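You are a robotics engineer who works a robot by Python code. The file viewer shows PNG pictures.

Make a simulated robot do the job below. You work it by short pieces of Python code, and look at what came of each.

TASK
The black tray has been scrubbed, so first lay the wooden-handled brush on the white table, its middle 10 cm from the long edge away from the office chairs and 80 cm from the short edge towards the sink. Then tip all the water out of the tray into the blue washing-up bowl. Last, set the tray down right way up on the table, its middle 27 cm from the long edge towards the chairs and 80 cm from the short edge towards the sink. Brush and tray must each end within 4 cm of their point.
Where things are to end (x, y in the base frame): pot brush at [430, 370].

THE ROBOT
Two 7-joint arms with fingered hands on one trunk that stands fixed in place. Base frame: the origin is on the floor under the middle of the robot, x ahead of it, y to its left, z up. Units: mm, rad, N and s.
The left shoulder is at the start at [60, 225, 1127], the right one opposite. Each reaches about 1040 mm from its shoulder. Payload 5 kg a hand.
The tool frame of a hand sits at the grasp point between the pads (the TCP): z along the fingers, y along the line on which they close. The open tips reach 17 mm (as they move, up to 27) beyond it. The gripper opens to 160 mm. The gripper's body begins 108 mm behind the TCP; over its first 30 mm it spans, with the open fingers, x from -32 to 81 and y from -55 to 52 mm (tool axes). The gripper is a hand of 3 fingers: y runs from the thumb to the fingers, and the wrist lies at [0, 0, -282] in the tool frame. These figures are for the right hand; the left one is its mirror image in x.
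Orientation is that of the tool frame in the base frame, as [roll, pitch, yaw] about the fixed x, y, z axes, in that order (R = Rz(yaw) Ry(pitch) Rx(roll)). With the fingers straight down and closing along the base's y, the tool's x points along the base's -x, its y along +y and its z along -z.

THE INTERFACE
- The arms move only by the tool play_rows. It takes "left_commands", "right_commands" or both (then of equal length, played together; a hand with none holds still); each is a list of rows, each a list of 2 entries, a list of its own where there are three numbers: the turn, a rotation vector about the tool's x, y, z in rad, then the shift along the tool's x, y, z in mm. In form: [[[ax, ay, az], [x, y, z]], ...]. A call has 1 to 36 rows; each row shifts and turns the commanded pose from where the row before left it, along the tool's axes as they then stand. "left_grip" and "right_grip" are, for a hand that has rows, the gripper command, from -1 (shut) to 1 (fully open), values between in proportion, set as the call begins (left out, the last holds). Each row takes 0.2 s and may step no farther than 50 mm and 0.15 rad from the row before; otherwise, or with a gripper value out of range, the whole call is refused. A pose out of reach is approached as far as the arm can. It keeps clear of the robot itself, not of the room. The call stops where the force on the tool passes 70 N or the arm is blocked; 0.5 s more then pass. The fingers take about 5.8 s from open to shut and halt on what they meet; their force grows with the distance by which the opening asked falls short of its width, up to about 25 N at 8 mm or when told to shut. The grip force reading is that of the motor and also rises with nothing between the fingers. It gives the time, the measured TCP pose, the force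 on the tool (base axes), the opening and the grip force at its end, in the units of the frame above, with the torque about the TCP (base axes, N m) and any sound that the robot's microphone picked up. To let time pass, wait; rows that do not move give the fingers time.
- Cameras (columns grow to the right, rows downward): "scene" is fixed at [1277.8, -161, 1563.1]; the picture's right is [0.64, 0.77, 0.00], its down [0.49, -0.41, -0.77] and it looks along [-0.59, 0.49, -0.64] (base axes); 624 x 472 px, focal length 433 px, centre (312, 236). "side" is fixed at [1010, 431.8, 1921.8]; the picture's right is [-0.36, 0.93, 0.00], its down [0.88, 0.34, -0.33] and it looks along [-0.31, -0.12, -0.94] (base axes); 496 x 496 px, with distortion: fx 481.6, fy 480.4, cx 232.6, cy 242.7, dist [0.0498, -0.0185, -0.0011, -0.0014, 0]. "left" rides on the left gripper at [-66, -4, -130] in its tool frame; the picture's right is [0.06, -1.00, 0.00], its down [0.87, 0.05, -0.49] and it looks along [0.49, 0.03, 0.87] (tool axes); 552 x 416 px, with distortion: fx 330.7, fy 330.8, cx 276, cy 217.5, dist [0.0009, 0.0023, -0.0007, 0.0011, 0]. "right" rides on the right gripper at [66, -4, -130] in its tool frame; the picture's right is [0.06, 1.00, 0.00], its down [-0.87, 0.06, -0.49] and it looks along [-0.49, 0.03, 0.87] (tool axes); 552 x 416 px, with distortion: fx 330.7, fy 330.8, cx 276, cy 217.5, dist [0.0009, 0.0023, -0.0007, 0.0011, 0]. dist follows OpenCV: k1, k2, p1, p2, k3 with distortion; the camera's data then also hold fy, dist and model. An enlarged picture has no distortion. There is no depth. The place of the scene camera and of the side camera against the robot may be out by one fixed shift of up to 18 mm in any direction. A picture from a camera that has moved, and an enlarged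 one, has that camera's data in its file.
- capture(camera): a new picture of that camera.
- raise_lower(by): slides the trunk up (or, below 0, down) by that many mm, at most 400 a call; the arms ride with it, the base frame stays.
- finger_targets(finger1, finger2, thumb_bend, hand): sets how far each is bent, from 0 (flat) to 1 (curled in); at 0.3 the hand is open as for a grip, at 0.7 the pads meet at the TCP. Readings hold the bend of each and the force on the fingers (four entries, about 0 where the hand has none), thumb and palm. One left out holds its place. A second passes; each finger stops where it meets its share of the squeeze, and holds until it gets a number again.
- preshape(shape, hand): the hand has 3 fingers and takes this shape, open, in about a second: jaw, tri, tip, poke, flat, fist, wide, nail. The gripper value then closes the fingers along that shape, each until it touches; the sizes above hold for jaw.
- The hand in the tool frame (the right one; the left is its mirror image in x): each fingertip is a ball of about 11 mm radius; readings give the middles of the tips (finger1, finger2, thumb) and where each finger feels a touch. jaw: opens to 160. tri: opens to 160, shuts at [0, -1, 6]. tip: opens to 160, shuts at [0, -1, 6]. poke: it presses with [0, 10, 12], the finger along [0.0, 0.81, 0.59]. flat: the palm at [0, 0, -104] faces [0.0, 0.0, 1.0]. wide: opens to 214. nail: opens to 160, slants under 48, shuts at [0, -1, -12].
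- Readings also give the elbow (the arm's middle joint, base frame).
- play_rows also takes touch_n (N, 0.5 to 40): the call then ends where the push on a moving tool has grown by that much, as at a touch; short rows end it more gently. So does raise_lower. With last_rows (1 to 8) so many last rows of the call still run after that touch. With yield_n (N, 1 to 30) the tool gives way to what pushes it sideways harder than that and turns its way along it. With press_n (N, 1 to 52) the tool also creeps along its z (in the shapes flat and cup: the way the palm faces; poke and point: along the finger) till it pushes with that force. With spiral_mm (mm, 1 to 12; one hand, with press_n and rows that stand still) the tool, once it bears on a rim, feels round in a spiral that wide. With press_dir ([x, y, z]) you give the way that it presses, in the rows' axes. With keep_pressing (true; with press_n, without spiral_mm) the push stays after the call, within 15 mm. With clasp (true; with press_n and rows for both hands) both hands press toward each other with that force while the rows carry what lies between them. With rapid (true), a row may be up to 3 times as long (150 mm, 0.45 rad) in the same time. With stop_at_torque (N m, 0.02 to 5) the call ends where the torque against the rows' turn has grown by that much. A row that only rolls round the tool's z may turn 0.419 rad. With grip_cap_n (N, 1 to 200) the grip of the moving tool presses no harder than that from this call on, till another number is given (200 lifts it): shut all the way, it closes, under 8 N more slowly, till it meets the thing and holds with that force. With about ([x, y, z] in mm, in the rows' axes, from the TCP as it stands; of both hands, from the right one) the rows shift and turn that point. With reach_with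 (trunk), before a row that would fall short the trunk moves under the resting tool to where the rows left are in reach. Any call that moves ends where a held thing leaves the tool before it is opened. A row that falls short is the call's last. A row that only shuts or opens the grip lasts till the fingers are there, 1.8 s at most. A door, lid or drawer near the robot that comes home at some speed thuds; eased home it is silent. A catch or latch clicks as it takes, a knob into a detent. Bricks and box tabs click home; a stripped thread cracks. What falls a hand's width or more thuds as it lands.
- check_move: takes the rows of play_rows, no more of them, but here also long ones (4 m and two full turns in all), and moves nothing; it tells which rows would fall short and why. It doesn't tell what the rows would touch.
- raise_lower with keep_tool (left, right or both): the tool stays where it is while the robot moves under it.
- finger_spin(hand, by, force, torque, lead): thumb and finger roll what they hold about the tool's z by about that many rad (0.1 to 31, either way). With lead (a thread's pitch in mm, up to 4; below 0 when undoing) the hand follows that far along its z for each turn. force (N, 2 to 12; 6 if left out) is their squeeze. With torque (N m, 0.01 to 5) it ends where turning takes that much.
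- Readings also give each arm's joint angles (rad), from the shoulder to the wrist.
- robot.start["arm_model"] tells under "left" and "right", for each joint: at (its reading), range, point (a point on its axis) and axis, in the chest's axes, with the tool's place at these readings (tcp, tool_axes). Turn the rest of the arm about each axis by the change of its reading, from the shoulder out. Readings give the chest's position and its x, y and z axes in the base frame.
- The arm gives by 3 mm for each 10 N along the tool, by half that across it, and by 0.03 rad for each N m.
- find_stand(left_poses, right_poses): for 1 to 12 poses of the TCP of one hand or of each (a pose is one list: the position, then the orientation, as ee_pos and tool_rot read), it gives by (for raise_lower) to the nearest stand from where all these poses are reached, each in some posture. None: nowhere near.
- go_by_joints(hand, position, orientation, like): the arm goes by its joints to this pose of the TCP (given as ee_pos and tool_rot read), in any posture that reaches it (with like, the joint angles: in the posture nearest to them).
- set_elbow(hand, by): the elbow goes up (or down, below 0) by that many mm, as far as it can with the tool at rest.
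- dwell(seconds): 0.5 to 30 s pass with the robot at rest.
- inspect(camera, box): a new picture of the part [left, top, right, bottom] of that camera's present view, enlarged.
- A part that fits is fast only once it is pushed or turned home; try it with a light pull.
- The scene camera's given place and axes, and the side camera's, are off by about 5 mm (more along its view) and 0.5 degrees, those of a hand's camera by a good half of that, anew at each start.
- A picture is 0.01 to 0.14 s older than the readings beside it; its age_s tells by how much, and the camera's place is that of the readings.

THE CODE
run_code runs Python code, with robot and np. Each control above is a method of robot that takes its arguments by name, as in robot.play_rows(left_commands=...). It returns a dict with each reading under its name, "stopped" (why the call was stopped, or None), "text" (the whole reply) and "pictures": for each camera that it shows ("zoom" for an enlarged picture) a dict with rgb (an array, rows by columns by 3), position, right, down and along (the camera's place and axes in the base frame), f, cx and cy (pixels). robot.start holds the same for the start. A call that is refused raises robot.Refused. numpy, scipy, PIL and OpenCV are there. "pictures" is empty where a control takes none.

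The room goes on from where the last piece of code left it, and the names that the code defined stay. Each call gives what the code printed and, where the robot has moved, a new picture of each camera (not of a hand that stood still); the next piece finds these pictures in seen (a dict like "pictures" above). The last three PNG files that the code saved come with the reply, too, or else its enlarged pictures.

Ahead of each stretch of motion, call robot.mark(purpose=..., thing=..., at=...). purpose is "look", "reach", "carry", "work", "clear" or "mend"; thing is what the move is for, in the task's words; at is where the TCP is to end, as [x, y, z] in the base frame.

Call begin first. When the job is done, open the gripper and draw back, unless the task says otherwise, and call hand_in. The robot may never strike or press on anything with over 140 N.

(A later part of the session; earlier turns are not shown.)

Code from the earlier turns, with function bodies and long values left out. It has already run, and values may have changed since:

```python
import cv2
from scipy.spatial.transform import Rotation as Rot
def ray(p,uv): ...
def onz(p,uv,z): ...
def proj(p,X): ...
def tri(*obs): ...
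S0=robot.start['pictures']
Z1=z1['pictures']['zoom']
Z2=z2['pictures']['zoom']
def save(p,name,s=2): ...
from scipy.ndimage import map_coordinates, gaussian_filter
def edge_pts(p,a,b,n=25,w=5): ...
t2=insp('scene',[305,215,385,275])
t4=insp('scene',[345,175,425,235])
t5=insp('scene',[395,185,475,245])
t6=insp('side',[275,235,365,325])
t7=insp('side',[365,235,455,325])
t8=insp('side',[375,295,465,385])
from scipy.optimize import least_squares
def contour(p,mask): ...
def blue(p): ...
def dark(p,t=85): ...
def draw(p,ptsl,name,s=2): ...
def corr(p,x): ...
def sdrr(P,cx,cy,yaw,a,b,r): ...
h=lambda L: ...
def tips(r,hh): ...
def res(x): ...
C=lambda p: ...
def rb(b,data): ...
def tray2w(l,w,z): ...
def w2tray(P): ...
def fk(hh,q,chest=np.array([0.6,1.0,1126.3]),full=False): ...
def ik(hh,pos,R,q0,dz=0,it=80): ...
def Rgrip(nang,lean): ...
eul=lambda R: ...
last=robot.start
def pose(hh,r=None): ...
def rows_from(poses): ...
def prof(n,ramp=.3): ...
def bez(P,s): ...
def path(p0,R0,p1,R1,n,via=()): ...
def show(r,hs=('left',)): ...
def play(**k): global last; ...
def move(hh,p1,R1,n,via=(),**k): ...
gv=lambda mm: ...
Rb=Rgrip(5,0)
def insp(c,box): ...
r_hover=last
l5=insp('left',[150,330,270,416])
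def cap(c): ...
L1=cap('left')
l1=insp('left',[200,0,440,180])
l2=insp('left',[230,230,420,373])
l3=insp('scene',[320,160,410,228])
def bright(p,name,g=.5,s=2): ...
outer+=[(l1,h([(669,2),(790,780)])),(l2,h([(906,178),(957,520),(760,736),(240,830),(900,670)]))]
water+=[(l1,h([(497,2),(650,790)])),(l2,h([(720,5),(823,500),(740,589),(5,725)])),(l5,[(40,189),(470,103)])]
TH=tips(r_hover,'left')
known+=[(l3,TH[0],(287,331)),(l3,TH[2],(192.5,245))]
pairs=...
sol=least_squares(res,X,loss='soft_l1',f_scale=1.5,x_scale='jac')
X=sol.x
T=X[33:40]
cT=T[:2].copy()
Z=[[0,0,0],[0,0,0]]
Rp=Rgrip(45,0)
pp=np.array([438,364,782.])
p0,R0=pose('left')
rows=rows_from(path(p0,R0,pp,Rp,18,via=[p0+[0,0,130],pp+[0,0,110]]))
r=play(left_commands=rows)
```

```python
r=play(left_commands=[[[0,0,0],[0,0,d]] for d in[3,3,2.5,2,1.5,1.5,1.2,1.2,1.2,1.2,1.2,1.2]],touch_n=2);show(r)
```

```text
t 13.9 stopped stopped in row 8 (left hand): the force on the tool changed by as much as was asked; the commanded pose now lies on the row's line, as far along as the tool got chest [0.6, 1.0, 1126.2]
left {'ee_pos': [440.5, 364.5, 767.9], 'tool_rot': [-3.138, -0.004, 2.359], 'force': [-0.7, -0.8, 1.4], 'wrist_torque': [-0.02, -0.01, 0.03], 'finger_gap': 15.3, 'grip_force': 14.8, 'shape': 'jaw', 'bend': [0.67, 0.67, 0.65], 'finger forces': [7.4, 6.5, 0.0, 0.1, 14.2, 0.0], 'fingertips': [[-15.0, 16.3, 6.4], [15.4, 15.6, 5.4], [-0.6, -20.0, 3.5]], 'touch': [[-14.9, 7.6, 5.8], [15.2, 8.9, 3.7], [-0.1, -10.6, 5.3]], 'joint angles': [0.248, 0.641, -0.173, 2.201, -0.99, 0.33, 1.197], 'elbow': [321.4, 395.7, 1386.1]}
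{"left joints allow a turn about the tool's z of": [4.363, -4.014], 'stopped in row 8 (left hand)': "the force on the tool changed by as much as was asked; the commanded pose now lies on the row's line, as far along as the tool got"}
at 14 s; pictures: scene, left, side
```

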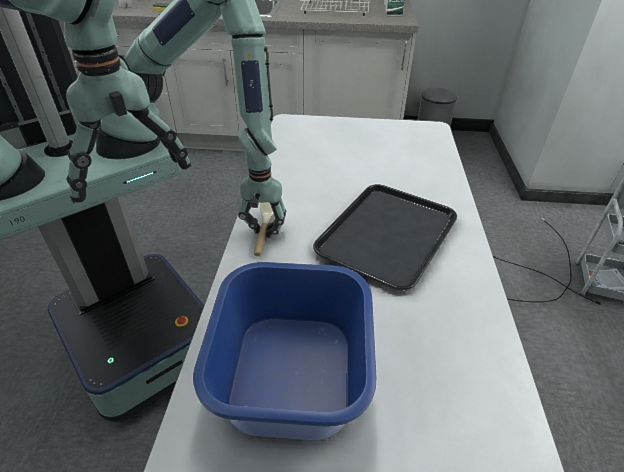

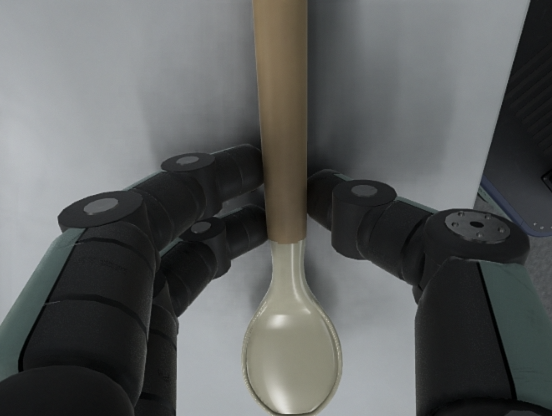

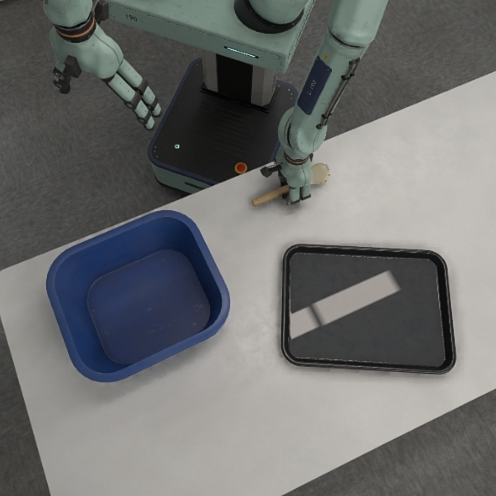

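```python
robot.mark(purpose='clear',thing='wooden-handled brush',at=[440,364,768])
r=play(left_commands=[Z],left_grip=gv(36));show(r);r_place=r
s1=insp('scene',[220,185,310,260]);s2=insp('scene',[300,170,470,300]);s3=insp('side',[270,220,470,400])
print([proj(C(s1),t).round(0) for t in tips(last,'left')])
```

```text
t 16.6 stopped None chest [0.5, 0.9, 1126.3]
left {'ee_pos': [440.9, 364.4, 768.4], 'tool_rot': [3.14, -0.002, 2.36], 'force': [0.2, 0.5, 0.8], 'mean force': [-0.03, 0.15, 1.39], 'wrist_torque': [0.05, -0.08, 0.03], 'finger_gap': 37.3, 'grip_force': 0.1, 'shape': 'jaw', 'bend': [0.61, 0.61, 0.6], 'finger forces': [2.4, 0.0, 0.0, 0.0, 0.0, 0.2], 'fingertips': [[-15.1, 28.8, 7.1], [14.6, 27.8, 5.5], [-0.3, -30.0, 3.9]], 'touch': [[-15.9, 27.8, 18.4], None, None], 'joint angles': [0.236, 0.639, -0.183, 2.206, -0.995, 0.319, 1.211], 'elbow': [321.3, 391.7, 1385.8]}
{"left joints allow a turn about the tool's z of": [4.363, -4.014]}
[array([365., 310.]), array([373., 267.]), array([245., 277.])]
at 17 s; pictures: scene, left, side, 046_zoom.png, 047_zoom.png, 048_zoom.png
```

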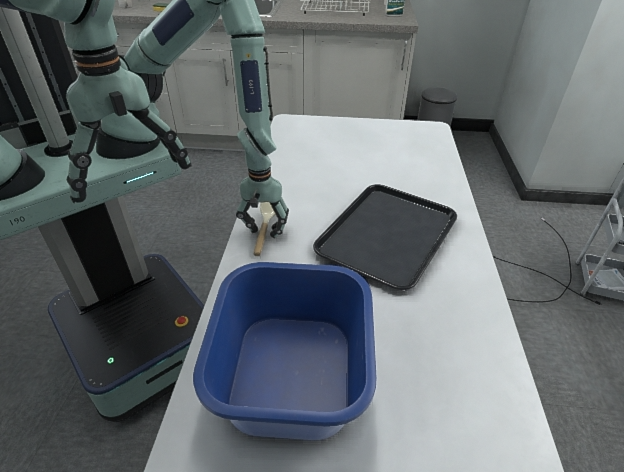

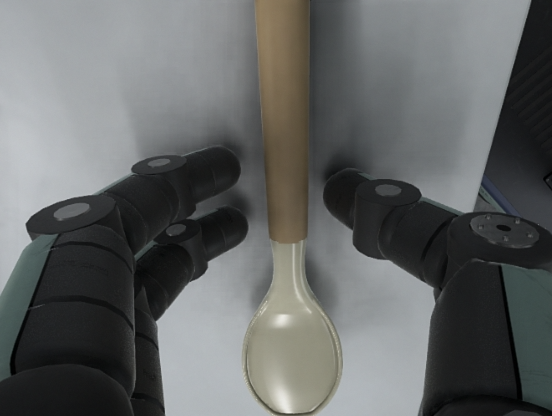

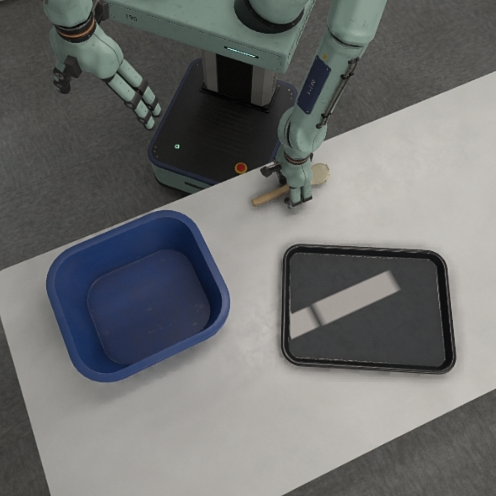

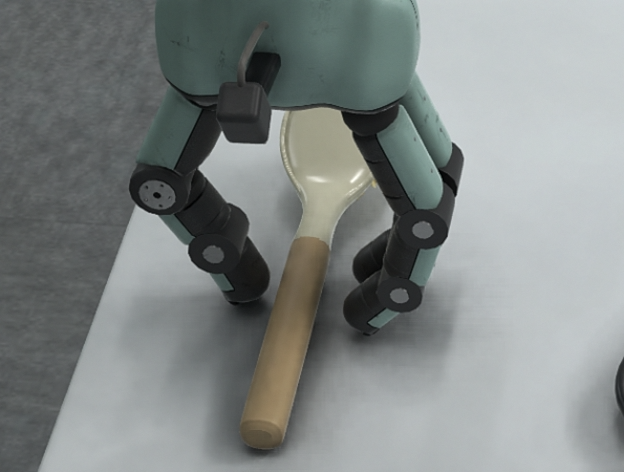

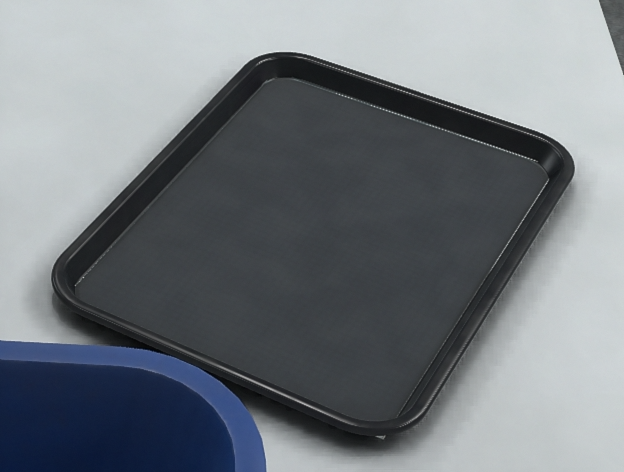

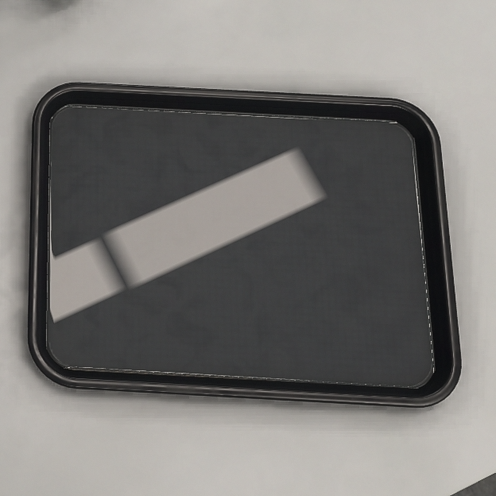

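```python
def Rz(d):return Rot.from_euler('z',d,degrees=True).as_matrix()
def ns(n,s,z=750):return np.array([(n-s)*.70711,(n+s)*.70711,z])
def tons(P):return np.array([(P[0]+P[1])*.70711,(P[1]-P[0])*.70711,P[2]])
def comp(Tr,G):return Tr[0]+Tr[1]@G[0],Tr[1]@G[1]
Tr0=(np.r_[cT,750],Rz(18));Tr1=(ns(770,110),Rz(46))
Gd=(np.array([-146,135,23.]),Rgrip(0,-8))
GL=(np.array([146,0,21.]),Rgrip(0,3))
GRa=(np.array([-149,0,25.]),Rgrip(0,-16));GRb=(np.array([-149,0,25.]),Rgrip(180,16))
lip=np.array([-134,-187,22.])
def pourT(P,psi,tilt,gd):
    g=np.array([np.cos(np.radians(gd)),np.sin(np.radians(gd)),0]);ax=np.cross([0,0,1],g)
    R=Rz(psi)@Rot.from_rotvec(ax*np.radians(tilt)).as_matrix();return np.array(P,float)-R@lip,R
keysT=[Tr1,(ns(760,90,850),Rz(50)),(ns(720,-80,930),Rz(62)),pourT([800,150,955],72,0,225),pourT([800,150,950],72,20,222),pourT([800,150,945],72,45,212),pourT([800,150,940],72,70,205),pourT([800,150,955],72,0,225),(ns(760,-100,900),Rz(55)),(ns(780,-60),Rz(45))]
def interp(keys,n=6):
    out=[keys[0]]
    for a,b in zip(keys[:-1],keys[1:]):
        rv=Rot.from_matrix(a[1].T@b[1]).as_rotvec()
        out+=[(a[0]+(b[0]-a[0])*s,a[1]@Rot.from_rotvec(rv*s).as_matrix()) for s in np.linspace(0,1,n+1)[1:]]
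    return out
def trace(hh,keys,dz=0):
    q=last[hh+'_joint angles']
    for i,(p,R) in enumerate(interp([pose(hh)]+keys,8)):
        q,e=ik(hh,p,R,q,dz)
        if i%8==0:
            _,_,P,_=fk(hh,q,np.array([.6,1,1126.3+dz]),True);print(hh,p.round(0),q.round(2),round(e,3),'d',np.linalg.norm(p-282*R[:,2]-P[1]).round(0),'wrist',P[5].round(0),'elb',P[3].round(0))
KL=[comp(Tr0,Gd),comp(Tr1,Gd)]+[comp(t,GL) for t in keysT]
trace('left',KL)
for G in(GRa,GRb):
    print();KR=[comp(t,G) for t in keysT];trace('right',KR)
    print(robot.check_move(left_commands=rows_from(interp([pose('left')]+KL,2)),right_commands=rows_from(interp([pose('right')]*3+KR,2)))['text'])
```

```text
left [441. 364. 768.] [ 0.23  0.64 -0.18  2.21 -0.99  0.32  1.22] 0.0 d 412.0 wrist [ 441.  364. 1050.] elb [ 322.  394. 1384.]
left [491. 729. 773.] [ 1.1   0.8   0.35  1.38 -0.84  0.8  -0.38] 0.0 d 634.0 wrist [ 454.  717. 1052.] elb [ 214.  570. 1270.]
left [268. 611. 773.] [ 0.97  0.44 -0.16  2.22 -0.87  0.06  0.51] 0.0 d 407.0 wrist [ 241.  583. 1052.] elb [ 172.  508. 1393.]
left [568. 727. 771.] [ 0.84  1.08  0.19  0.74 -0.85  1.37 -0.19] 0.0 d 732.0 wrist [ 578.  738. 1052.] elb [ 315.  535. 1178.]
left [568. 713. 871.] [ 0.8   0.9   0.18  0.87 -0.85  1.46 -0.13] 0.0 d 718.0 wrist [ 577.  724. 1152.] elb [ 300.  525. 1253.]
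left [634. 581. 951.] [ 0.57  0.76  0.16  1.03 -0.85  1.5   0.3 ] 0.0 d 696.0 wrist [ 641.  594. 1232.] elb [ 321.  466. 1319.]
left [709. 474. 954.] [ 0.37  0.87  0.13  0.92 -0.87  1.56  0.61] 0.001 d 712.0 wrist [ 713.  488. 1235.] elb [ 372.  412. 1303.]
left [ 717.  456. 1063.] [ 0.07  0.96 -0.13  0.58 -1.22  2.05  0.42] 0.001 d 746.0 wrist [ 760.  381. 1331.] elb [ 411.  322. 1302.]
left [ 732.  379. 1182.] [-0.22  1.17 -0.54  0.21 -1.62  2.52  0.05] 0.034 d 772.0 wrist [ 773.  195. 1387.] elb [ 439.  209. 1265.]
left [ 735.  258. 1252.] [-0.43  1.4  -1.41  0.06 -1.33  2.69 -0.13] 0.086 d 783.0 wrist [ 748.   -3. 1346.] elb [ 438.  126. 1230.]
left [709. 474. 954.] [ 0.3   1.28 -0.62  0.05 -0.5   2.26  0.06] 0.111 d 712.0 wrist [ 755.  505. 1238.] elb [ 431.  383. 1158.]
left [692. 586. 921.] [ 0.45  1.28 -0.57  0.05 -0.45  2.12 -0.3 ] 0.031 d 744.0 wrist [ 711.  605. 1203.] elb [ 405.  435. 1140.]
left [697. 612. 771.] [ 0.51  1.4  -0.47  0.21 -0.34  1.69 -0.3 ] 0.009 d 763.0 wrist [ 704.  621. 1053.] elb [ 403.  436. 1087.]

right [ 587.   14. 1163.] [-0.5   0.66  0.1   1.24 -0.89  1.75 -1.44] 0.0 d 659.0 wrist [ 587.   13. 1445.] elb [ 300. -197. 1450.]
right [363. 515. 775.] [-1.18  1.66  0.01  0.75 -0.6   0.96  0.33] 0.0 d 731.0 wrist [ 309.  459. 1046.] elb [ 211.  146. 1183.]
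right [378. 487. 875.] [-1.14  1.41  0.04  0.97 -0.61  0.98  0.23] 0.0 d 704.0 wrist [ 328.  427. 1146.] elb [ 226.  113. 1275.]
right [496. 321. 955.] [-0.8   1.04  0.13  1.4  -0.64  0.87 -0.16] 0.0 d 629.0 wrist [ 459.  252. 1226.] elb [ 311.  -32. 1378.]
right [618. 194. 958.] [-0.47  1.    0.21  1.33 -0.66  0.98 -0.68] 0.0 d 642.0 wrist [ 593.  120. 1229.] elb [ 376. -130. 1359.]
right [621. 186. 992.] [-0.18  0.97  0.46  1.37 -0.45  0.93 -0.88] 0.0 d 635.0 wrist [ 633.   31. 1227.] elb [ 404. -217. 1338.]
right [ 624.  167. 1008.] [ 0.24  1.09  0.81  1.52 -0.21  0.72 -1.15] 0.0 d 601.0 wrist [ 642.  -74. 1153.] elb [ 425. -335. 1259.]
right [ 623.  148. 1003.] [ 0.58  1.45  1.11  1.61 -0.14  0.62 -1.49] 0.0 d 580.0 wrist [ 624. -132. 1029.] elb [ 415. -413. 1091.]
right [618. 194. 958.] [-0.52  0.99  0.12  1.33 -0.55  0.96 -0.74] 0.0 d 642.0 wrist [ 593.  120. 1229.] elb [ 367. -117. 1366.]
right [523. 345. 925.] [-0.89  1.15 -0.02  1.25 -0.49  0.87 -0.14] 0.0 d 659.0 wrist [ 478.  281. 1196.] elb [ 304.   11. 1347.]
right [489. 404. 775.] [-1.    1.48 -0.11  1.08 -0.43  0.72  0.18] 0.0 d 688.0 wrist [ 434.  349. 1046.] elb [ 284.   92. 1241.]
left hand would fall short: row 16, 17, 18, 19, 24 (row 16: the arm is stretched; short by 38.0 mm and 0.105 rad; the last pose is in reach with the trunk moved by -50.0 mm; with reach_with the robot looks for a place from which the rows are in reach)
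left fingertips at the last pose, as now bent (base frame): [[728.0, 621.0, 762.0], [706.0, 642.0, 763.0], [676.0, 590.0, 768.0]]
right fingertips at the last pose, as now bent (base frame): [[541.0, 476.0, 795.0], [562.0, 455.0, 795.0], [427.0, 342.0, 747.0]]

right [ 587.   14. 1163.] [-0.5   0.66  0.1   1.24 -0.89  1.75 -1.44] 0.0 d 659.0 wrist [ 587.   13. 1445.] elb [ 300. -197. 1450.]
right [363. 515. 775.] [-1.02  1.7   0.46  0.75 -1.22  1.1  -2.65] 0.0 d 731.0 wrist [ 309.  459. 1046.] elb [ 253.  129. 1164.]
right [378. 487. 875.] [-0.95  1.47  0.49  0.97 -1.22  1.14 -2.72] 0.0 d 704.0 wrist [ 328.  427. 1146.] elb [ 281.   91. 1249.]
right [496. 321. 955.] [-0.39  1.24  0.87  1.42 -1.57  1.28 -2.98] 0.016 d 629.0 wrist [ 454.  250. 1224.] elb [ 408.  -97. 1287.]
right [618. 194. 958.] [-0.08  0.93  0.74  1.62 -1.44  0.86 -2.98] 0.458 d 642.0 wrist [ 552.   56. 1252.] elb [ 396. -248. 1349.]
right [621. 186. 992.] [ 0.26  1.03  1.06  1.67 -1.44  0.77 -2.98] 0.516 d 635.0 wrist [ 581.  -35. 1241.] elb [ 412. -344. 1285.]
right [ 624.  167. 1008.] [ 0.56  1.21  1.22  1.79 -1.44  0.48 -2.98] 0.505 d 601.0 wrist [ 584. -123. 1163.] elb [ 403. -428. 1189.]
right [ 623.  148. 1003.] [ 0.75  1.38  1.17  1.88 -1.44  0.02 -2.98] 0.537 d 580.0 wrist [ 562. -175. 1051.] elb [ 376. -474. 1098.]
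right [618. 194. 958.] [-0.1   0.91  0.69  1.62 -1.4   0.83 -2.98] 0.47 d 642.0 wrist [ 551.   55. 1251.] elb [ 391. -245. 1357.]
right [523. 345. 925.] [-0.45  1.33  0.82  1.25 -1.57  1.28 -2.95] 0.0 d 659.0 wrist [ 478.  281. 1196.] elb [ 404.  -60. 1261.]
right [489. 404. 775.] [-0.58  1.61  0.73  1.08 -1.69  1.15 -2.62] 0.0 d 688.0 wrist [ 434.  349. 1046.] elb [ 380.   19. 1166.]
left hand would fall short: row 16, 17, 18, 19, 24 (row 16: the arm is stretched; short by 34.0 mm and 0.105 rad; the last pose is in reach with the trunk moved by -50.0 mm; with reach_with the robot looks for a place from which the rows are in reach)
right hand would fall short: row 11, 12, 13, 14, 15, 16, 17, 18, 19, 20, 21, 22 (row 11: joint 7 at its end (1 is at the shoulder); short by 79.0 mm and 0.105 rad; no clear posture reaches the last pose from here; it does with the tool turned by [0.367, -0.367, 0.0] rad about the base axes; with reach_with the robot looks for a place from which the rows are in reach)
left fingertips at the last pose, as now bent (base frame): [[728.0, 621.0, 762.0], [706.0, 642.0, 763.0], [676.0, 590.0, 768.0]]
right fingertips at the last pose, as now bent (base frame): [[440.0, 333.0, 745.0], [419.0, 354.0, 745.0], [552.0, 467.0, 797.0]]
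at 17 s; pictures: scene, side
```

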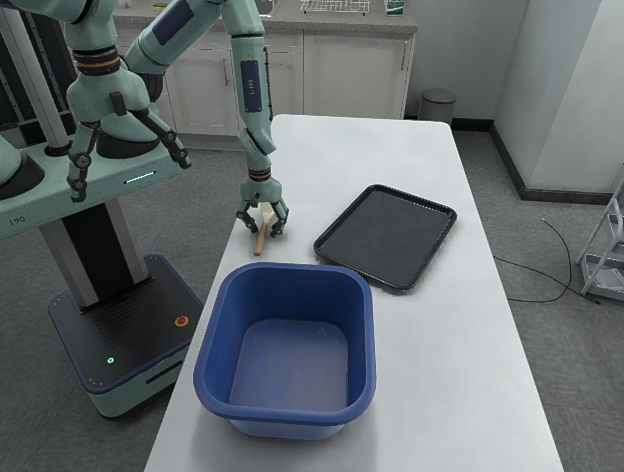

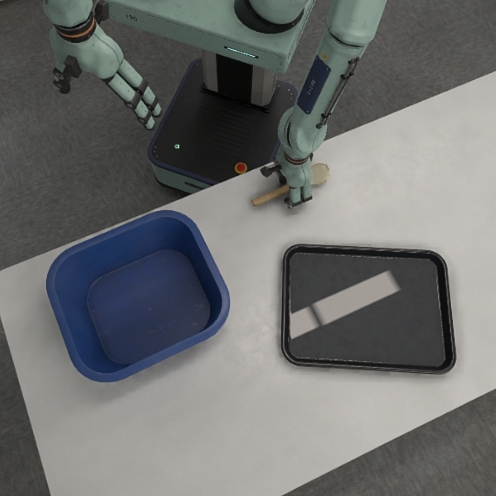

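```python
p0,R0=pose('left');p1,R1=comp(Tr0,Gd);p1=p1+[0,0,22]
rows=rows_from(path(p0,R0,p1,R1,17,via=[p0+[0,0,150],p0+[0,20,110],p1+[-10,-5,110]]))
print(robot.check_move(left_commands=rows)['text'])
robot.mark(purpose='reach',thing='black tray',at=comp(Tr0,Gd)[0].round(0).tolist())
r=play(left_commands=rows,left_grip=gv(40));show(r);print(p1,w2tray(pose('left')[0]),[w2tray(t) for t in tips(r,'left')])
s1=insp('scene',[325,155,405,215]);s2=insp('left',[150,110,400,300])
```

```text
every row is in reach
left fingertips at the last pose, as now bent (base frame): [[524.0, 724.0, 791.0], [514.0, 752.0, 792.0], [464.0, 720.0, 786.0]]
t 20.5 stopped None chest [0.7, 1.1, 1126.5]
left {'ee_pos': [492.0, 726.9, 793.3], 'tool_rot': [3.001, 0.004, 1.88], 'force': [0.1, 0.1, -0.2], 'wrist_torque': [0.03, -0.02, 0.02], 'finger_gap': 41.2, 'grip_force': 0.0, 'shape': 'jaw', 'bend': [0.6, 0.6, 0.59], 'finger forces': [0.1, 0.1, 0.0, 0.1, 0.0, 0.1], 'fingertips': [[-14.5, 30.2, 6.4], [15.0, 30.0, 6.0], [-0.5, -32.3, 5.1]], 'joint angles': [1.002, 0.75, 0.197, 1.379, -0.644, 0.782, -0.501], 'elbow': [228.1, 551.3, 1294.3]}
{"left joints allow a turn about the tool's z of": [2.793, -4.712]}
[491.395 728.949 795.   ] [ 132.777 -146.137  793.3  ] [array([ 118.135, -115.401,  791.253]), array([ 147.637, -115.527,  791.503]), array([ 132.375, -177.405,  783.726])]
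at 20 s; pictures: scene, left, side, 055_zoom.png, 056_zoom.png
```

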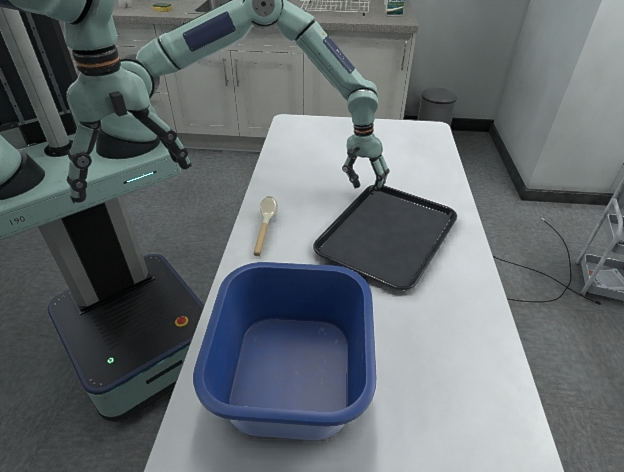

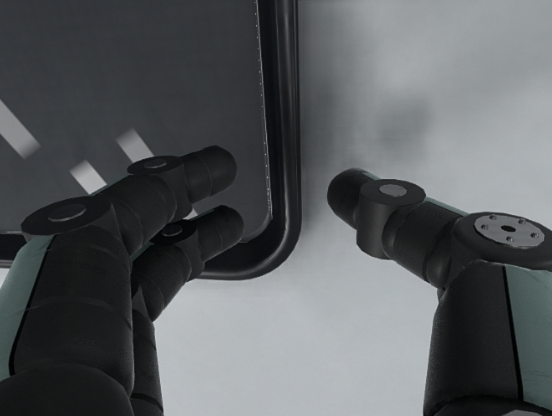

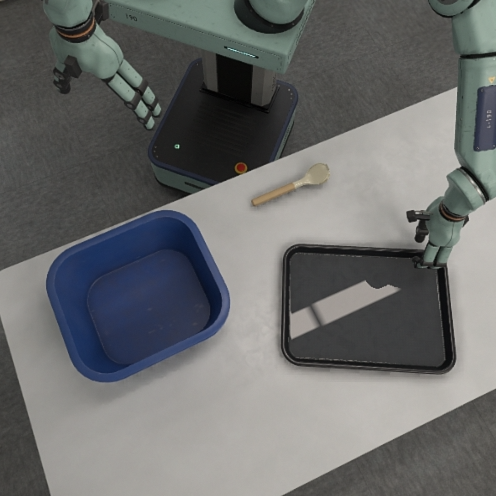

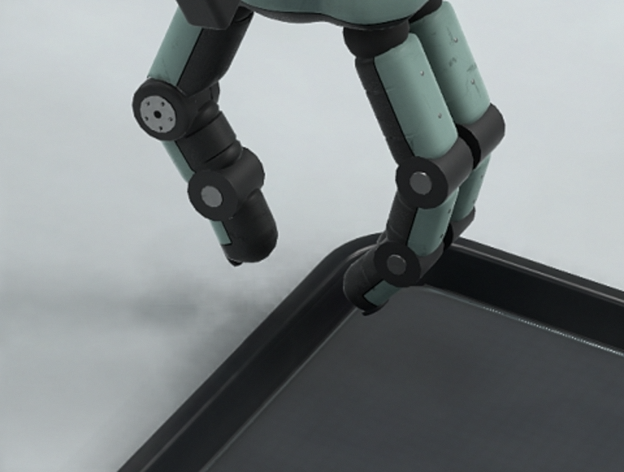

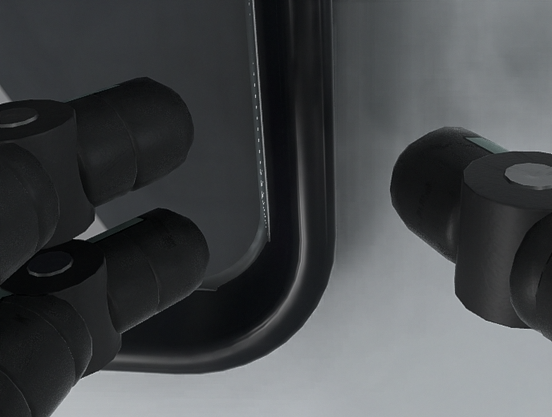

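```python
r_h2=last;l7=s2;l8=s1
for nm,q,z in[('out',(331,5),768),('out',(335,230),768),('water',(252,5),754),('water',(269,235),754)]:print(nm,w2tray(onz(C(l7),q,z)))
p0,R0=pose('left')
r=move('left',[p0[0],p0[1],772.5],R0,4,left_grip=gv(30));show(r)
r=play(left_commands=[Z],left_grip=-1,grip_cap_n=20);show(r)
def touches(r,hh):
    p,R=pose(hh,r);return [None if t is None else p+R@t for t in r.get(hh+'_touch',[])]
print([w2tray(t) for t in tips(r,'left')]);print([None if t is None else w2tray(t) for t in touches(r,'left')])
s1=insp('scene',[325,155,405,215]);s2=insp('left',[150,110,400,300])
```

```text
out [ 101.091 -154.089  768.   ]
out [ 154.495 -153.933  768.   ]
water [ 103.591 -134.661  754.   ]
water [ 164.304 -134.747  754.   ]
t 21.7 stopped None chest [0.6, 1.1, 1126.6]
left {'ee_pos': [491.7, 729.1, 773.3], 'tool_rot': [3.001, 0.002, 1.881], 'force': [-0.4, -0.9, 0.5], 'wrist_torque': [-0.01, 0.02, -0.02], 'finger_gap': 30.4, 'grip_force': 0.1, 'shape': 'jaw', 'bend': [0.63, 0.63, 0.62], 'finger forces': [0.1, 0.0, 0.0, 0.0, 0.0, 0.1], 'fingertips': [[-15.0, 25.3, 6.4], [14.6, 25.8, 6.0], [0.5, -27.2, 4.9]], 'joint angles': [1.005, 0.787, 0.19, 1.367, -0.642, 0.752, -0.492], 'elbow': [232.6, 555.1, 1279.7]}
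{"left joints allow a turn about the tool's z of": [2.793, -4.712]}
t 23.4 stopped None chest [0.6, 1.1, 1126.5]
left {'ee_pos': [491.8, 728.9, 773.7], 'tool_rot': [3.0, 0.004, 1.881], 'force': [1.2, 0.2, -0.1], 'mean force': [0.46, 0.12, 0.36], 'wrist_torque': [-0.01, -0.05, 0.02], 'finger_gap': 6.8, 'grip_force': 19.3, 'shape': 'jaw', 'bend': [0.69, 0.69, 0.67], 'finger forces': [10.6, 8.2, 0.1, 0.1, 18.2, 0.1], 'fingertips': [[-15.5, 13.2, 7.0], [15.1, 13.1, 5.6], [0.2, -15.9, 4.6]], 'touch': [[-15.4, 5.5, 9.5], [15.0, 5.2, 8.5], [0.0, -7.8, 7.1]], 'joint angles': [1.007, 0.785, 0.19, 1.368, -0.641, 0.752, -0.492], 'elbow': [233.1, 555.8, 1280.1]}
{"left joints allow a turn about the tool's z of": [2.793, -4.712]}
[array([ 119.174, -131.706,  768.695]), array([ 149.78 , -131.9  ,  769.944]), array([ 134.965, -160.801,  766.901])]
[array([ 119.285, -138.976,  765.133]), array([ 149.689, -139.312,  765.959]), array([ 134.732, -152.43 ,  765.57 ])]
at 23 s; pictures: scene, left, side, 060_zoom.png, 061_zoom.png
```

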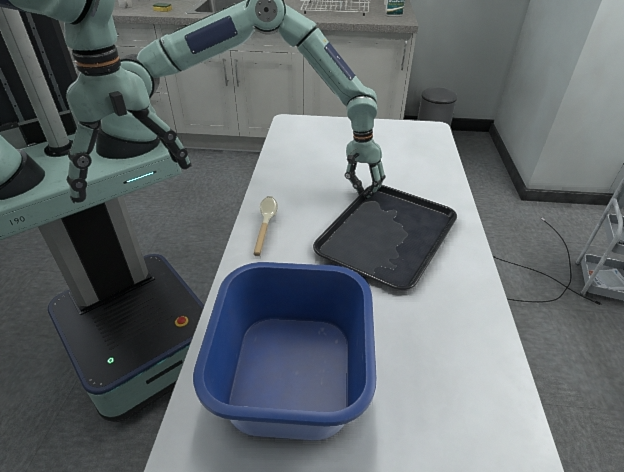

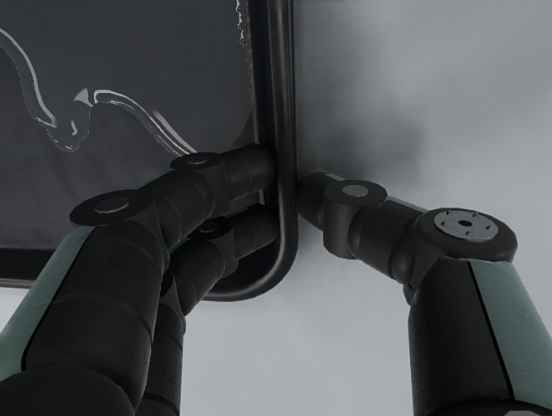

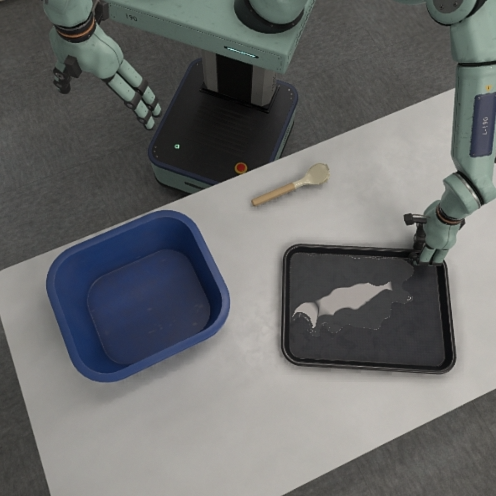

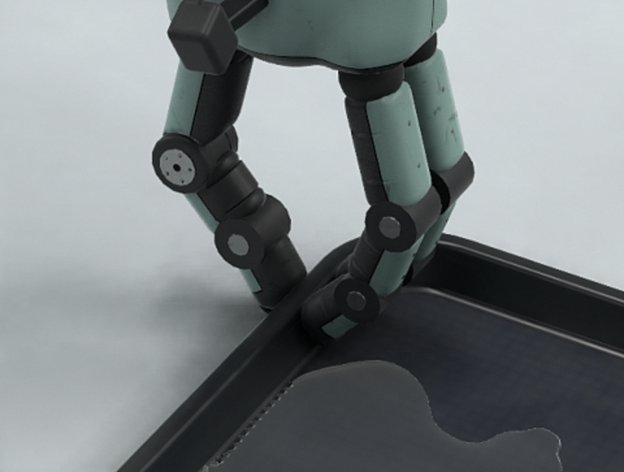

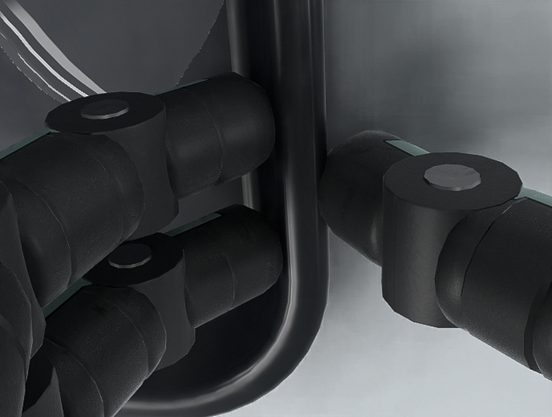

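```python
r_pinch=last
s2=insp('scene',[300,170,470,300]);s3=insp('side',[270,220,470,400])
bright(s2,'a.png',.7);bright(s3,'b.png',.7)
```

```text
at 23 s; pictures: a.png, b.png
```

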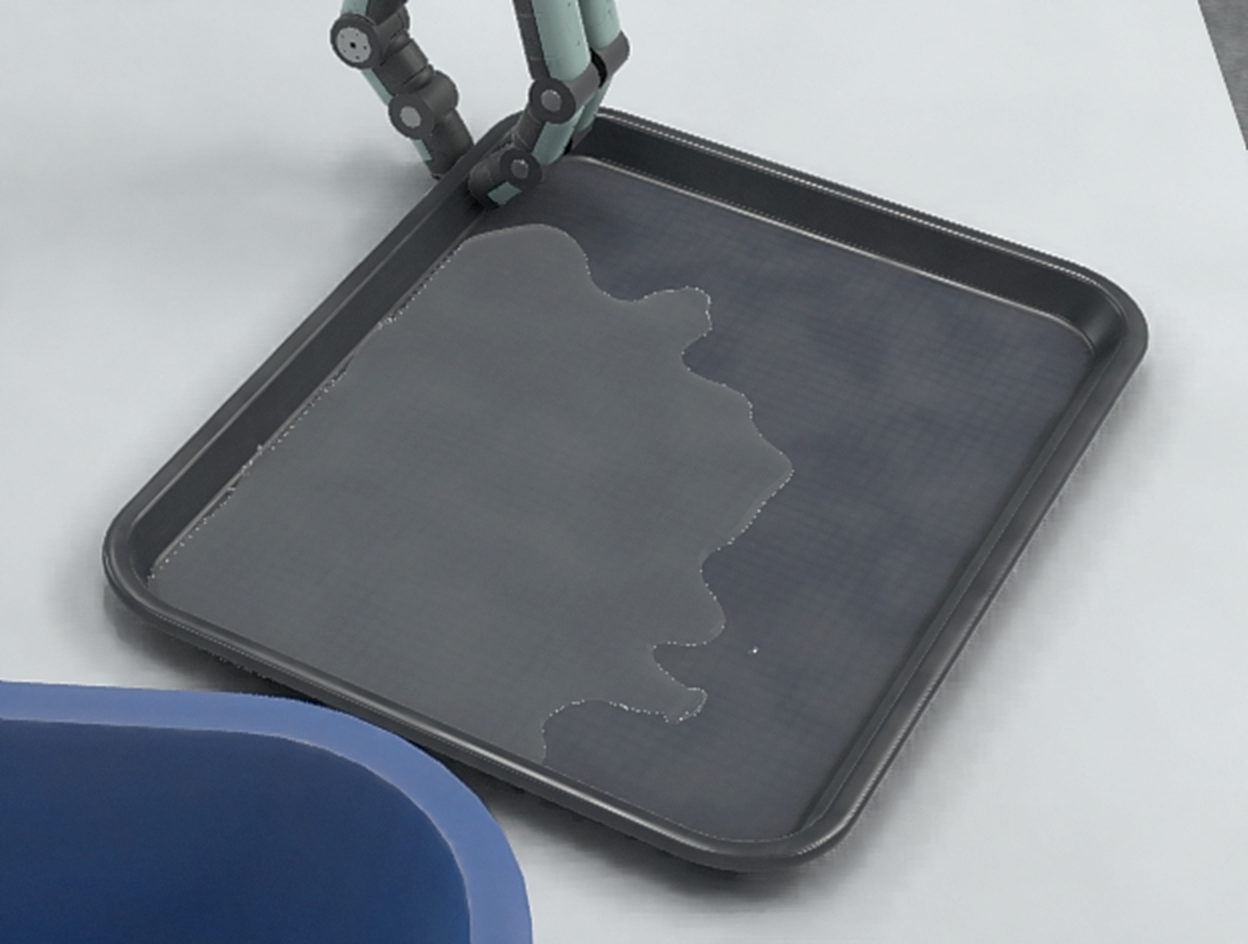

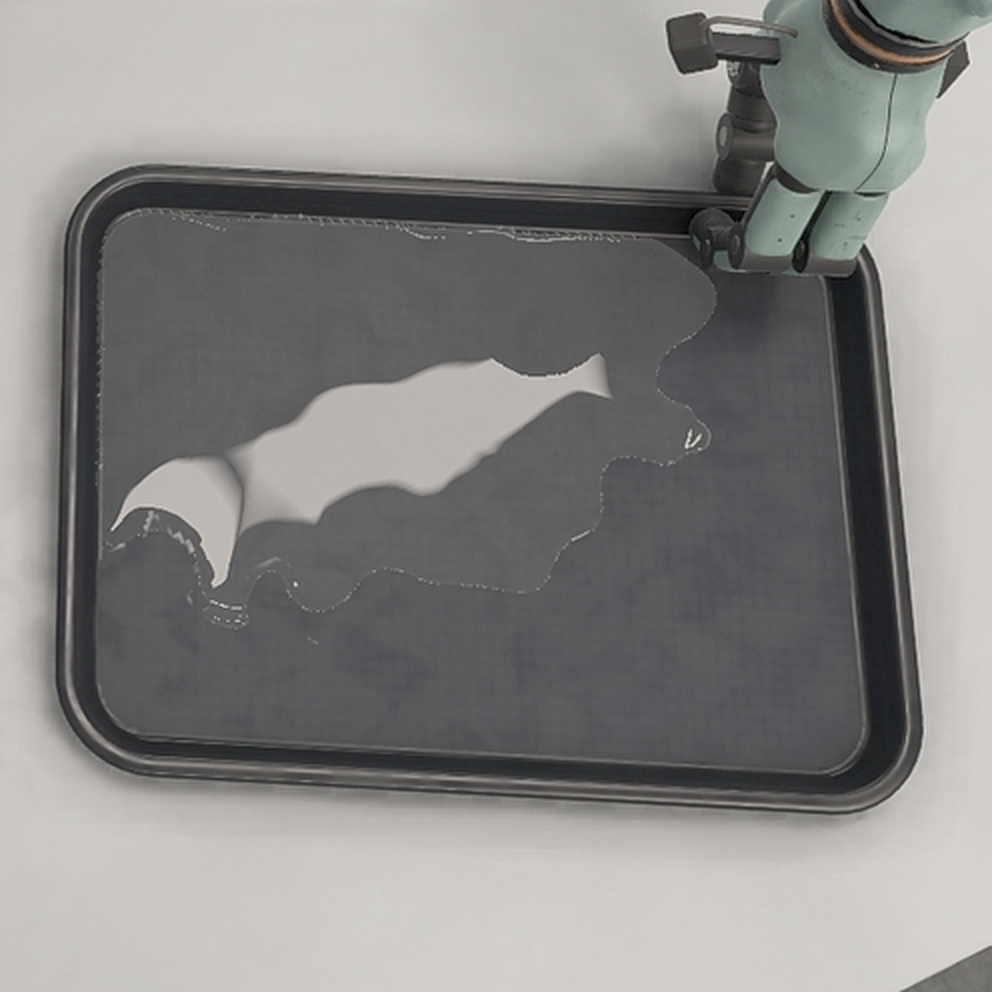

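```python
pd0,Rd0=pose('left');pd1=comp(Tr1,Gd)[0];pd1[2]=pd0[2]+1;Ld=np.linalg.norm(pd1-pd0)
def dragpose(f):
    s=f*Ld;phi=2*np.degrees(np.arctan(np.tan(np.radians(26.5))*np.exp(-s/312)))
    p=pd0+(pd1-pd0)*f;p[2]=pd0[2]+min(1,s/10)*1.0
    return p,Rz(53-phi)@Rd0
rows=rows_from([dragpose(.75*f) for f in prof(17)])
robot.mark(purpose='carry',thing='black tray',at=pd1.round(0).tolist())
r=play(left_commands=rows);show(r)
def fit_tray(guess,cams=('side',),z=767,show_=True):
    obs=[]
    for c in cams:
        q=proj(C(S0[c]),np.r_[guess[:2],765]);hw=125 if c=='side' else 105;W,H=S0[c]['rgb'].shape[1::-1]
        p=insp(c,[int(max(0,q[0]-hw)),int(max(0,q[1]-hw*H/W)),int(min(W,q[0]+hw)),int(min(H,q[1]+hw*H/W))])
        m=dark(p,75)&~blue(p);m=cv2.morphologyEx(m.astype(np.uint8),cv2.MORPH_CLOSE,np.ones((5,5)))
        cs,_=cv2.findContours(m,cv2.RETR_EXTERNAL,cv2.CHAIN_APPROX_NONE);pc=C(p)
        P=np.array([onz(pc,u[0]+.5,z) for cc in cs if len(cc)>300 for u in cc[::4]]);obs.append((p,P))
    g=np.array(guess,float);P=np.vstack([o[1] for o in obs])
    for th in(40,20,8,4):
        f=lambda g,Q:np.array([sdrr(a,g[0],g[1],np.radians(g[2]+90),205.9,152.8,45) for a in Q])
        Q=P[np.abs(f(g,P))<th];s=least_squares(f,g,args=(Q,),loss='cauchy',f_scale=th/4);g=s.x
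    print('tray',g,'ns',tons(np.r_[g[:2],0])[:2],len(Q),np.std(s.fun))
    return g
pp,RR=pose('left');yaw=np.degrees(np.arctan2(RR[1,1],RR[0,1]));cg=pp-Rz(yaw)@Gd[0];print('expected',cg,yaw)
g=fit_tray([cg[0],cg[1],yaw]);g2=fit_tray(g,('scene',))
```

```text
t 27.2 stopped None chest [0.7, 1.2, 1126.5]
left {'ee_pos': [324.6, 640.8, 775.0], 'tool_rot': [2.997, -0.001, 2.274], 'force': [0.7, 0.3, -0.8], 'wrist_torque': [-0.01, -0.05, 0.0], 'finger_gap': 5.6, 'grip_force': 20.6, 'shape': 'jaw', 'bend': [0.69, 0.69, 0.68], 'finger forces': [9.8, 7.5, 0.1, 0.0, 17.6, 0.0], 'fingertips': [[-15.4, 12.6, 7.0], [15.1, 13.1, 5.6], [0.2, -15.9, 4.6]], 'touch': [[-15.1, 5.0, 8.4], [14.4, 4.9, 9.2], [-0.1, -8.2, 6.4]], 'joint angles': [0.953, 0.496, -0.099, 2.053, -0.529, 0.201, 0.058], 'elbow': [189.2, 512.4, 1380.3]}
{"left joints allow a turn about the tool's z of": [3.665, -4.712]}
expected [523.264 632.21  752.   ] 40.282259843331936
tray [522.875 628.1    39.531] ns [813.867  74.406] 225 1.1663956960658346
tray [534.581 613.549  39.622] ns [811.854  55.839] 157 1.407078790760634
at 28 s; pictures: scene, left, side, 066_zoom.png, 067_zoom.png
```

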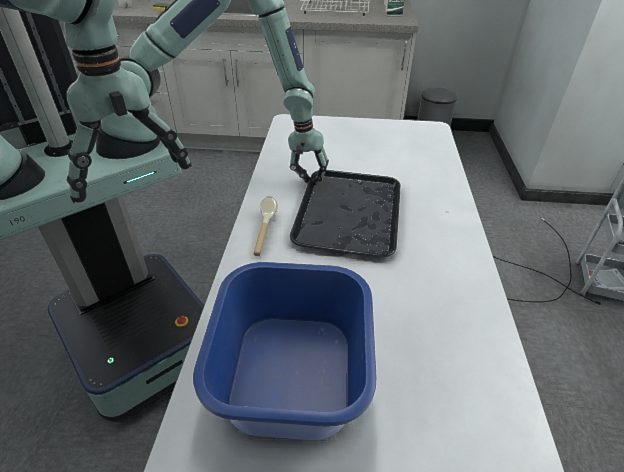

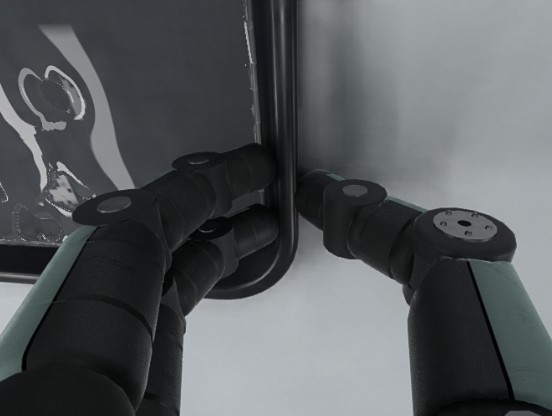

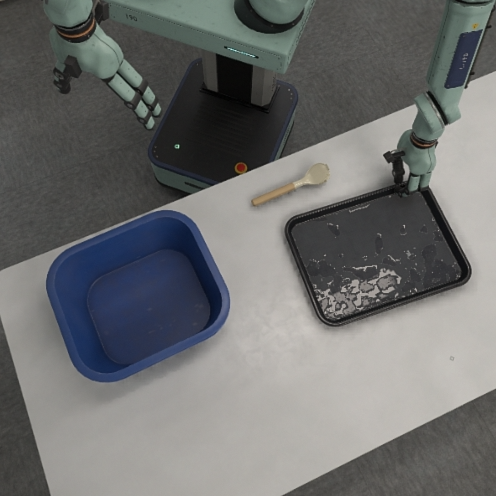

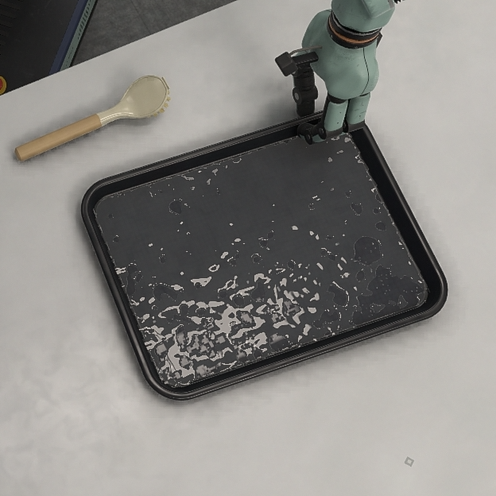

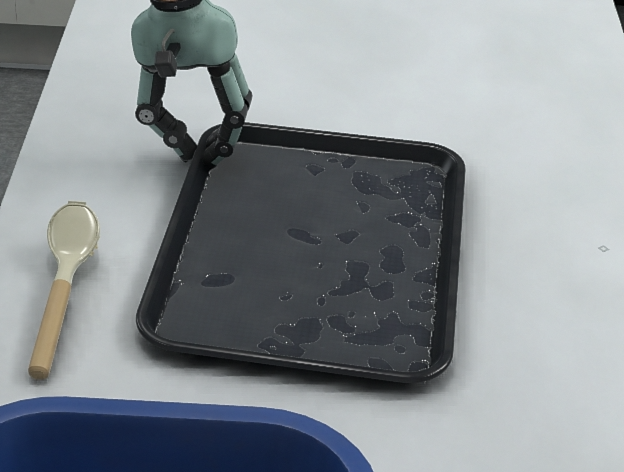

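```python
d1=insp('side',[415,320,490,395]);print(onz(C(S0['side']),(452,358),750),w2tray(onz(C(S0['side']),(452,358),750)))
pa,Ra=dragpose(.75);pe,Re=dragpose(1.0);pe=pe+ns(-2,2,0)
rows=rows_from(path(pa,Ra,pe,Rz(1)@Re,9))
r=play(left_commands=rows);show(r)
pp,RR=pose('left');yaw=np.degrees(np.arctan2(RR[1,1],RR[0,1]));cg=pp-Rz(yaw)@Gd[0];print('expected',cg,yaw)
g=fit_tray([cg[0],cg[1],yaw])
```

```text
[715.099 872.169 750.   ] [202.148 110.893 750.   ]
t 30.8 stopped None chest [0.5, 1.1, 1126.6]
left {'ee_pos': [264.8, 611.3, 774.9], 'tool_rot': [2.995, 0.005, 2.386], 'force': [0.0, 0.8, 1.0], 'wrist_torque': [0.06, -0.04, -0.07], 'finger_gap': 5.3, 'grip_force': 20.4, 'shape': 'jaw', 'bend': [0.69, 0.69, 0.68], 'finger forces': [9.8, 9.2, 0.0, 0.0, 18.3, 0.0], 'fingertips': [[-15.4, 12.6, 7.0], [15.1, 13.1, 5.6], [0.2, -15.9, 4.6]], 'touch': [[-15.1, 5.4, 8.8], [15.9, 4.6, 8.4], [0.1, -8.2, 7.6]], 'joint angles': [0.941, 0.442, -0.206, 2.225, -0.478, 0.04, 0.143], 'elbow': [177.9, 501.4, 1392.2]}
{"left joints allow a turn about the tool's z of": [4.014, -4.712]}
expected [463.167 625.143 751.9  ] 46.75002886544573
tray [464.104 618.736  45.204] ns [765.687 109.342] 213 1.5113172981196314
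at 31 s; pictures: scene, left, side, 069_zoom.png, 071_zoom.png
```

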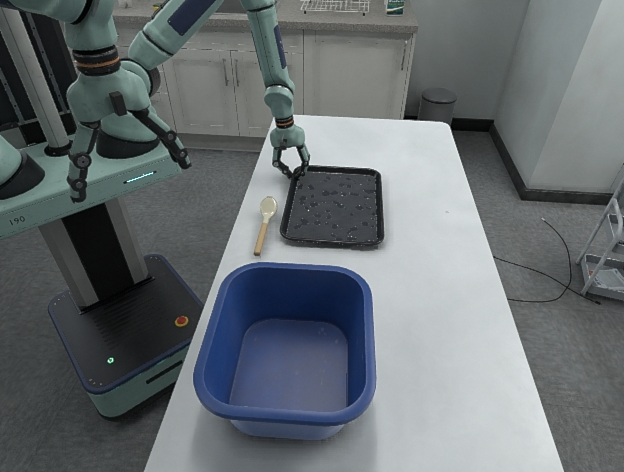

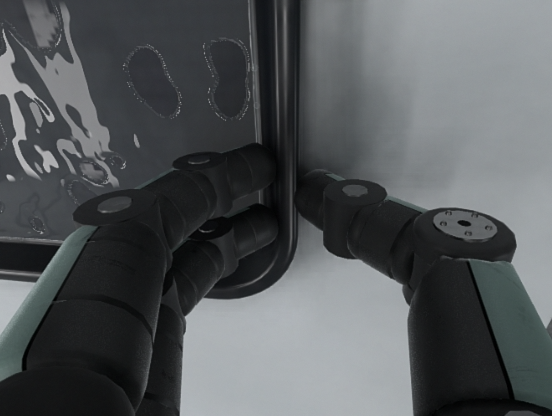

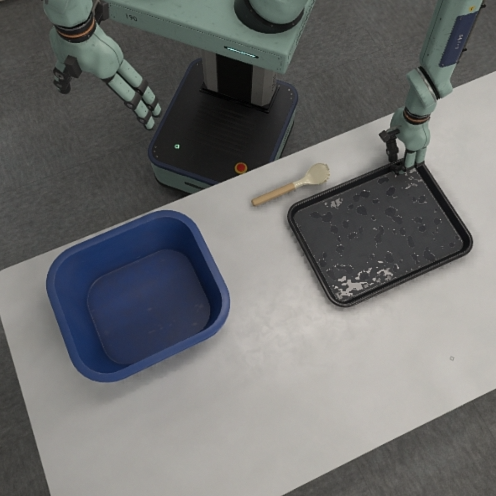

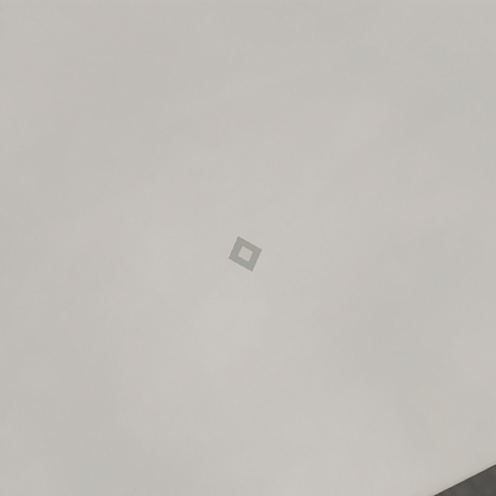

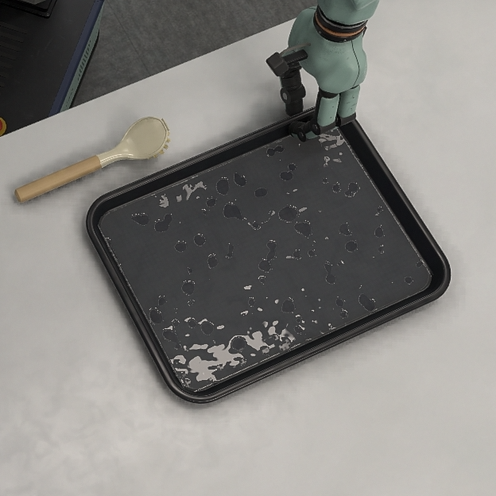

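```python
def outline(n=9):
    P=[];N=[]
    for sg in(-1,1):
        for l in np.linspace(-150,150,2*n):P.append([sg*152.8,l,17]);N.append([sg,0,0])
        for w in np.linspace(-100,100,n):P.append([w,sg*205.9,17]);N.append([0,sg,0])
    return np.array(P,float),np.array(N,float)
def fit_tray2(g,pics,w=6):
    g=np.array(g,float)
    for it in range(2):
        Q=[];lab=[]
        for k,p in enumerate(pics):
            pc=C(p);gi=gaussian_filter(p['rgb'].astype(float).mean(2),0.7);H,W=gi.shape
            for P,N in zip(*outline()):
                ss=np.arange(-w,w,.25);Xs=np.r_[g[:2],750]+(P+ss[:,None]*N)@Rz(g[2]).T
                if (Xs[0]-pc['position'])@pc['along']<30:continue
                a,b=proj(pc,Xs[0]),proj(pc,Xs[-1]);uv=a+(b-a)*np.linspace(0,1,len(ss))[:,None]-.5
                if uv.min()<1 or uv[:,0].max()>W-2 or uv[:,1].max()>H-2:continue
                v=map_coordinates(gi,[uv[:,1],uv[:,0]],order=1);d=np.gradient(gaussian_filter(v,1.5));i=d.argmax()
                if v[-1]>75 and v[-1]-v[:i+1].min()>40:Q.append(Xs[i]);lab.append((k,int(N[0]),int(N[1])))
        f=lambda g:np.array([sdrr(a,g[0],g[1],np.radians(g[2]+90),205.9,152.8,45) for a in Q])
        s=least_squares(f,g,loss='cauchy',f_scale=1.5);g=s.x
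    print('tray',g,'ns',tons(np.r_[g[:2],0])[:2],{l:(round(float(np.median([e for e,m in zip(s.fun,lab) if m==l])),1),lab.count(l)) for l in sorted(set(lab))})
    return g
fit_tray2([672,645.7,18],[Z1,Z2,L1])
u1=insp('side',[270,130,480,340]);u2=insp('scene',[245,150,395,263]);u3=cap('left')
g=fit_tray2([463.5,622,46],[u1,u2,u3])
Tr1=(np.r_[g[:2],750],Rz(g[2]))
save(u2,'a.png')
print('brush',[tons(tri((C(S0['side']),a),(C(S0['scene']),b))[0]) for a,b in[((253,203),(257.5,252.5)),((328.5,171.5),(269.5,196))]])
```

```text
tray [672.019 645.565  17.92 ] ns [931.676 -18.706] {(0, -1, 0): (0.3, 18), (0, 0, -1): (-0.5, 9), (0, 0, 1): (-0.5, 9), (0, 1, 0): (0.3, 18), (1, -1, 0): (0.0, 18), (1, 0, -1): (4.0, 2), (1, 0, 1): (-0.2, 9), (1, 1, 0): (-0.1, 18), (2, -1, 0): (-0.2, 11), (2, 0, 1): (0.3, 9), (2, 1, 0): (0.5, 1)}
tray [462.887 620.322  45.123] ns [765.948 111.323] {(0, -1, 0): (0.3, 16), (0, 0, -1): (-0.2, 9), (0, 0, 1): (-0.6, 9), (0, 1, 0): (0.2, 18), (1, -1, 0): (-0.4, 14), (1, 0, 1): (0.7, 9), (1, 1, 0): (-0.3, 18), (2, -1, 0): (-1.6, 4), (2, 0, 1): (-1.5, 2)}
brush [array([ 568.092, -155.281,  765.3  ]), array([574.173,  56.145, 803.9  ])]
at 31 s; pictures: a.png
```

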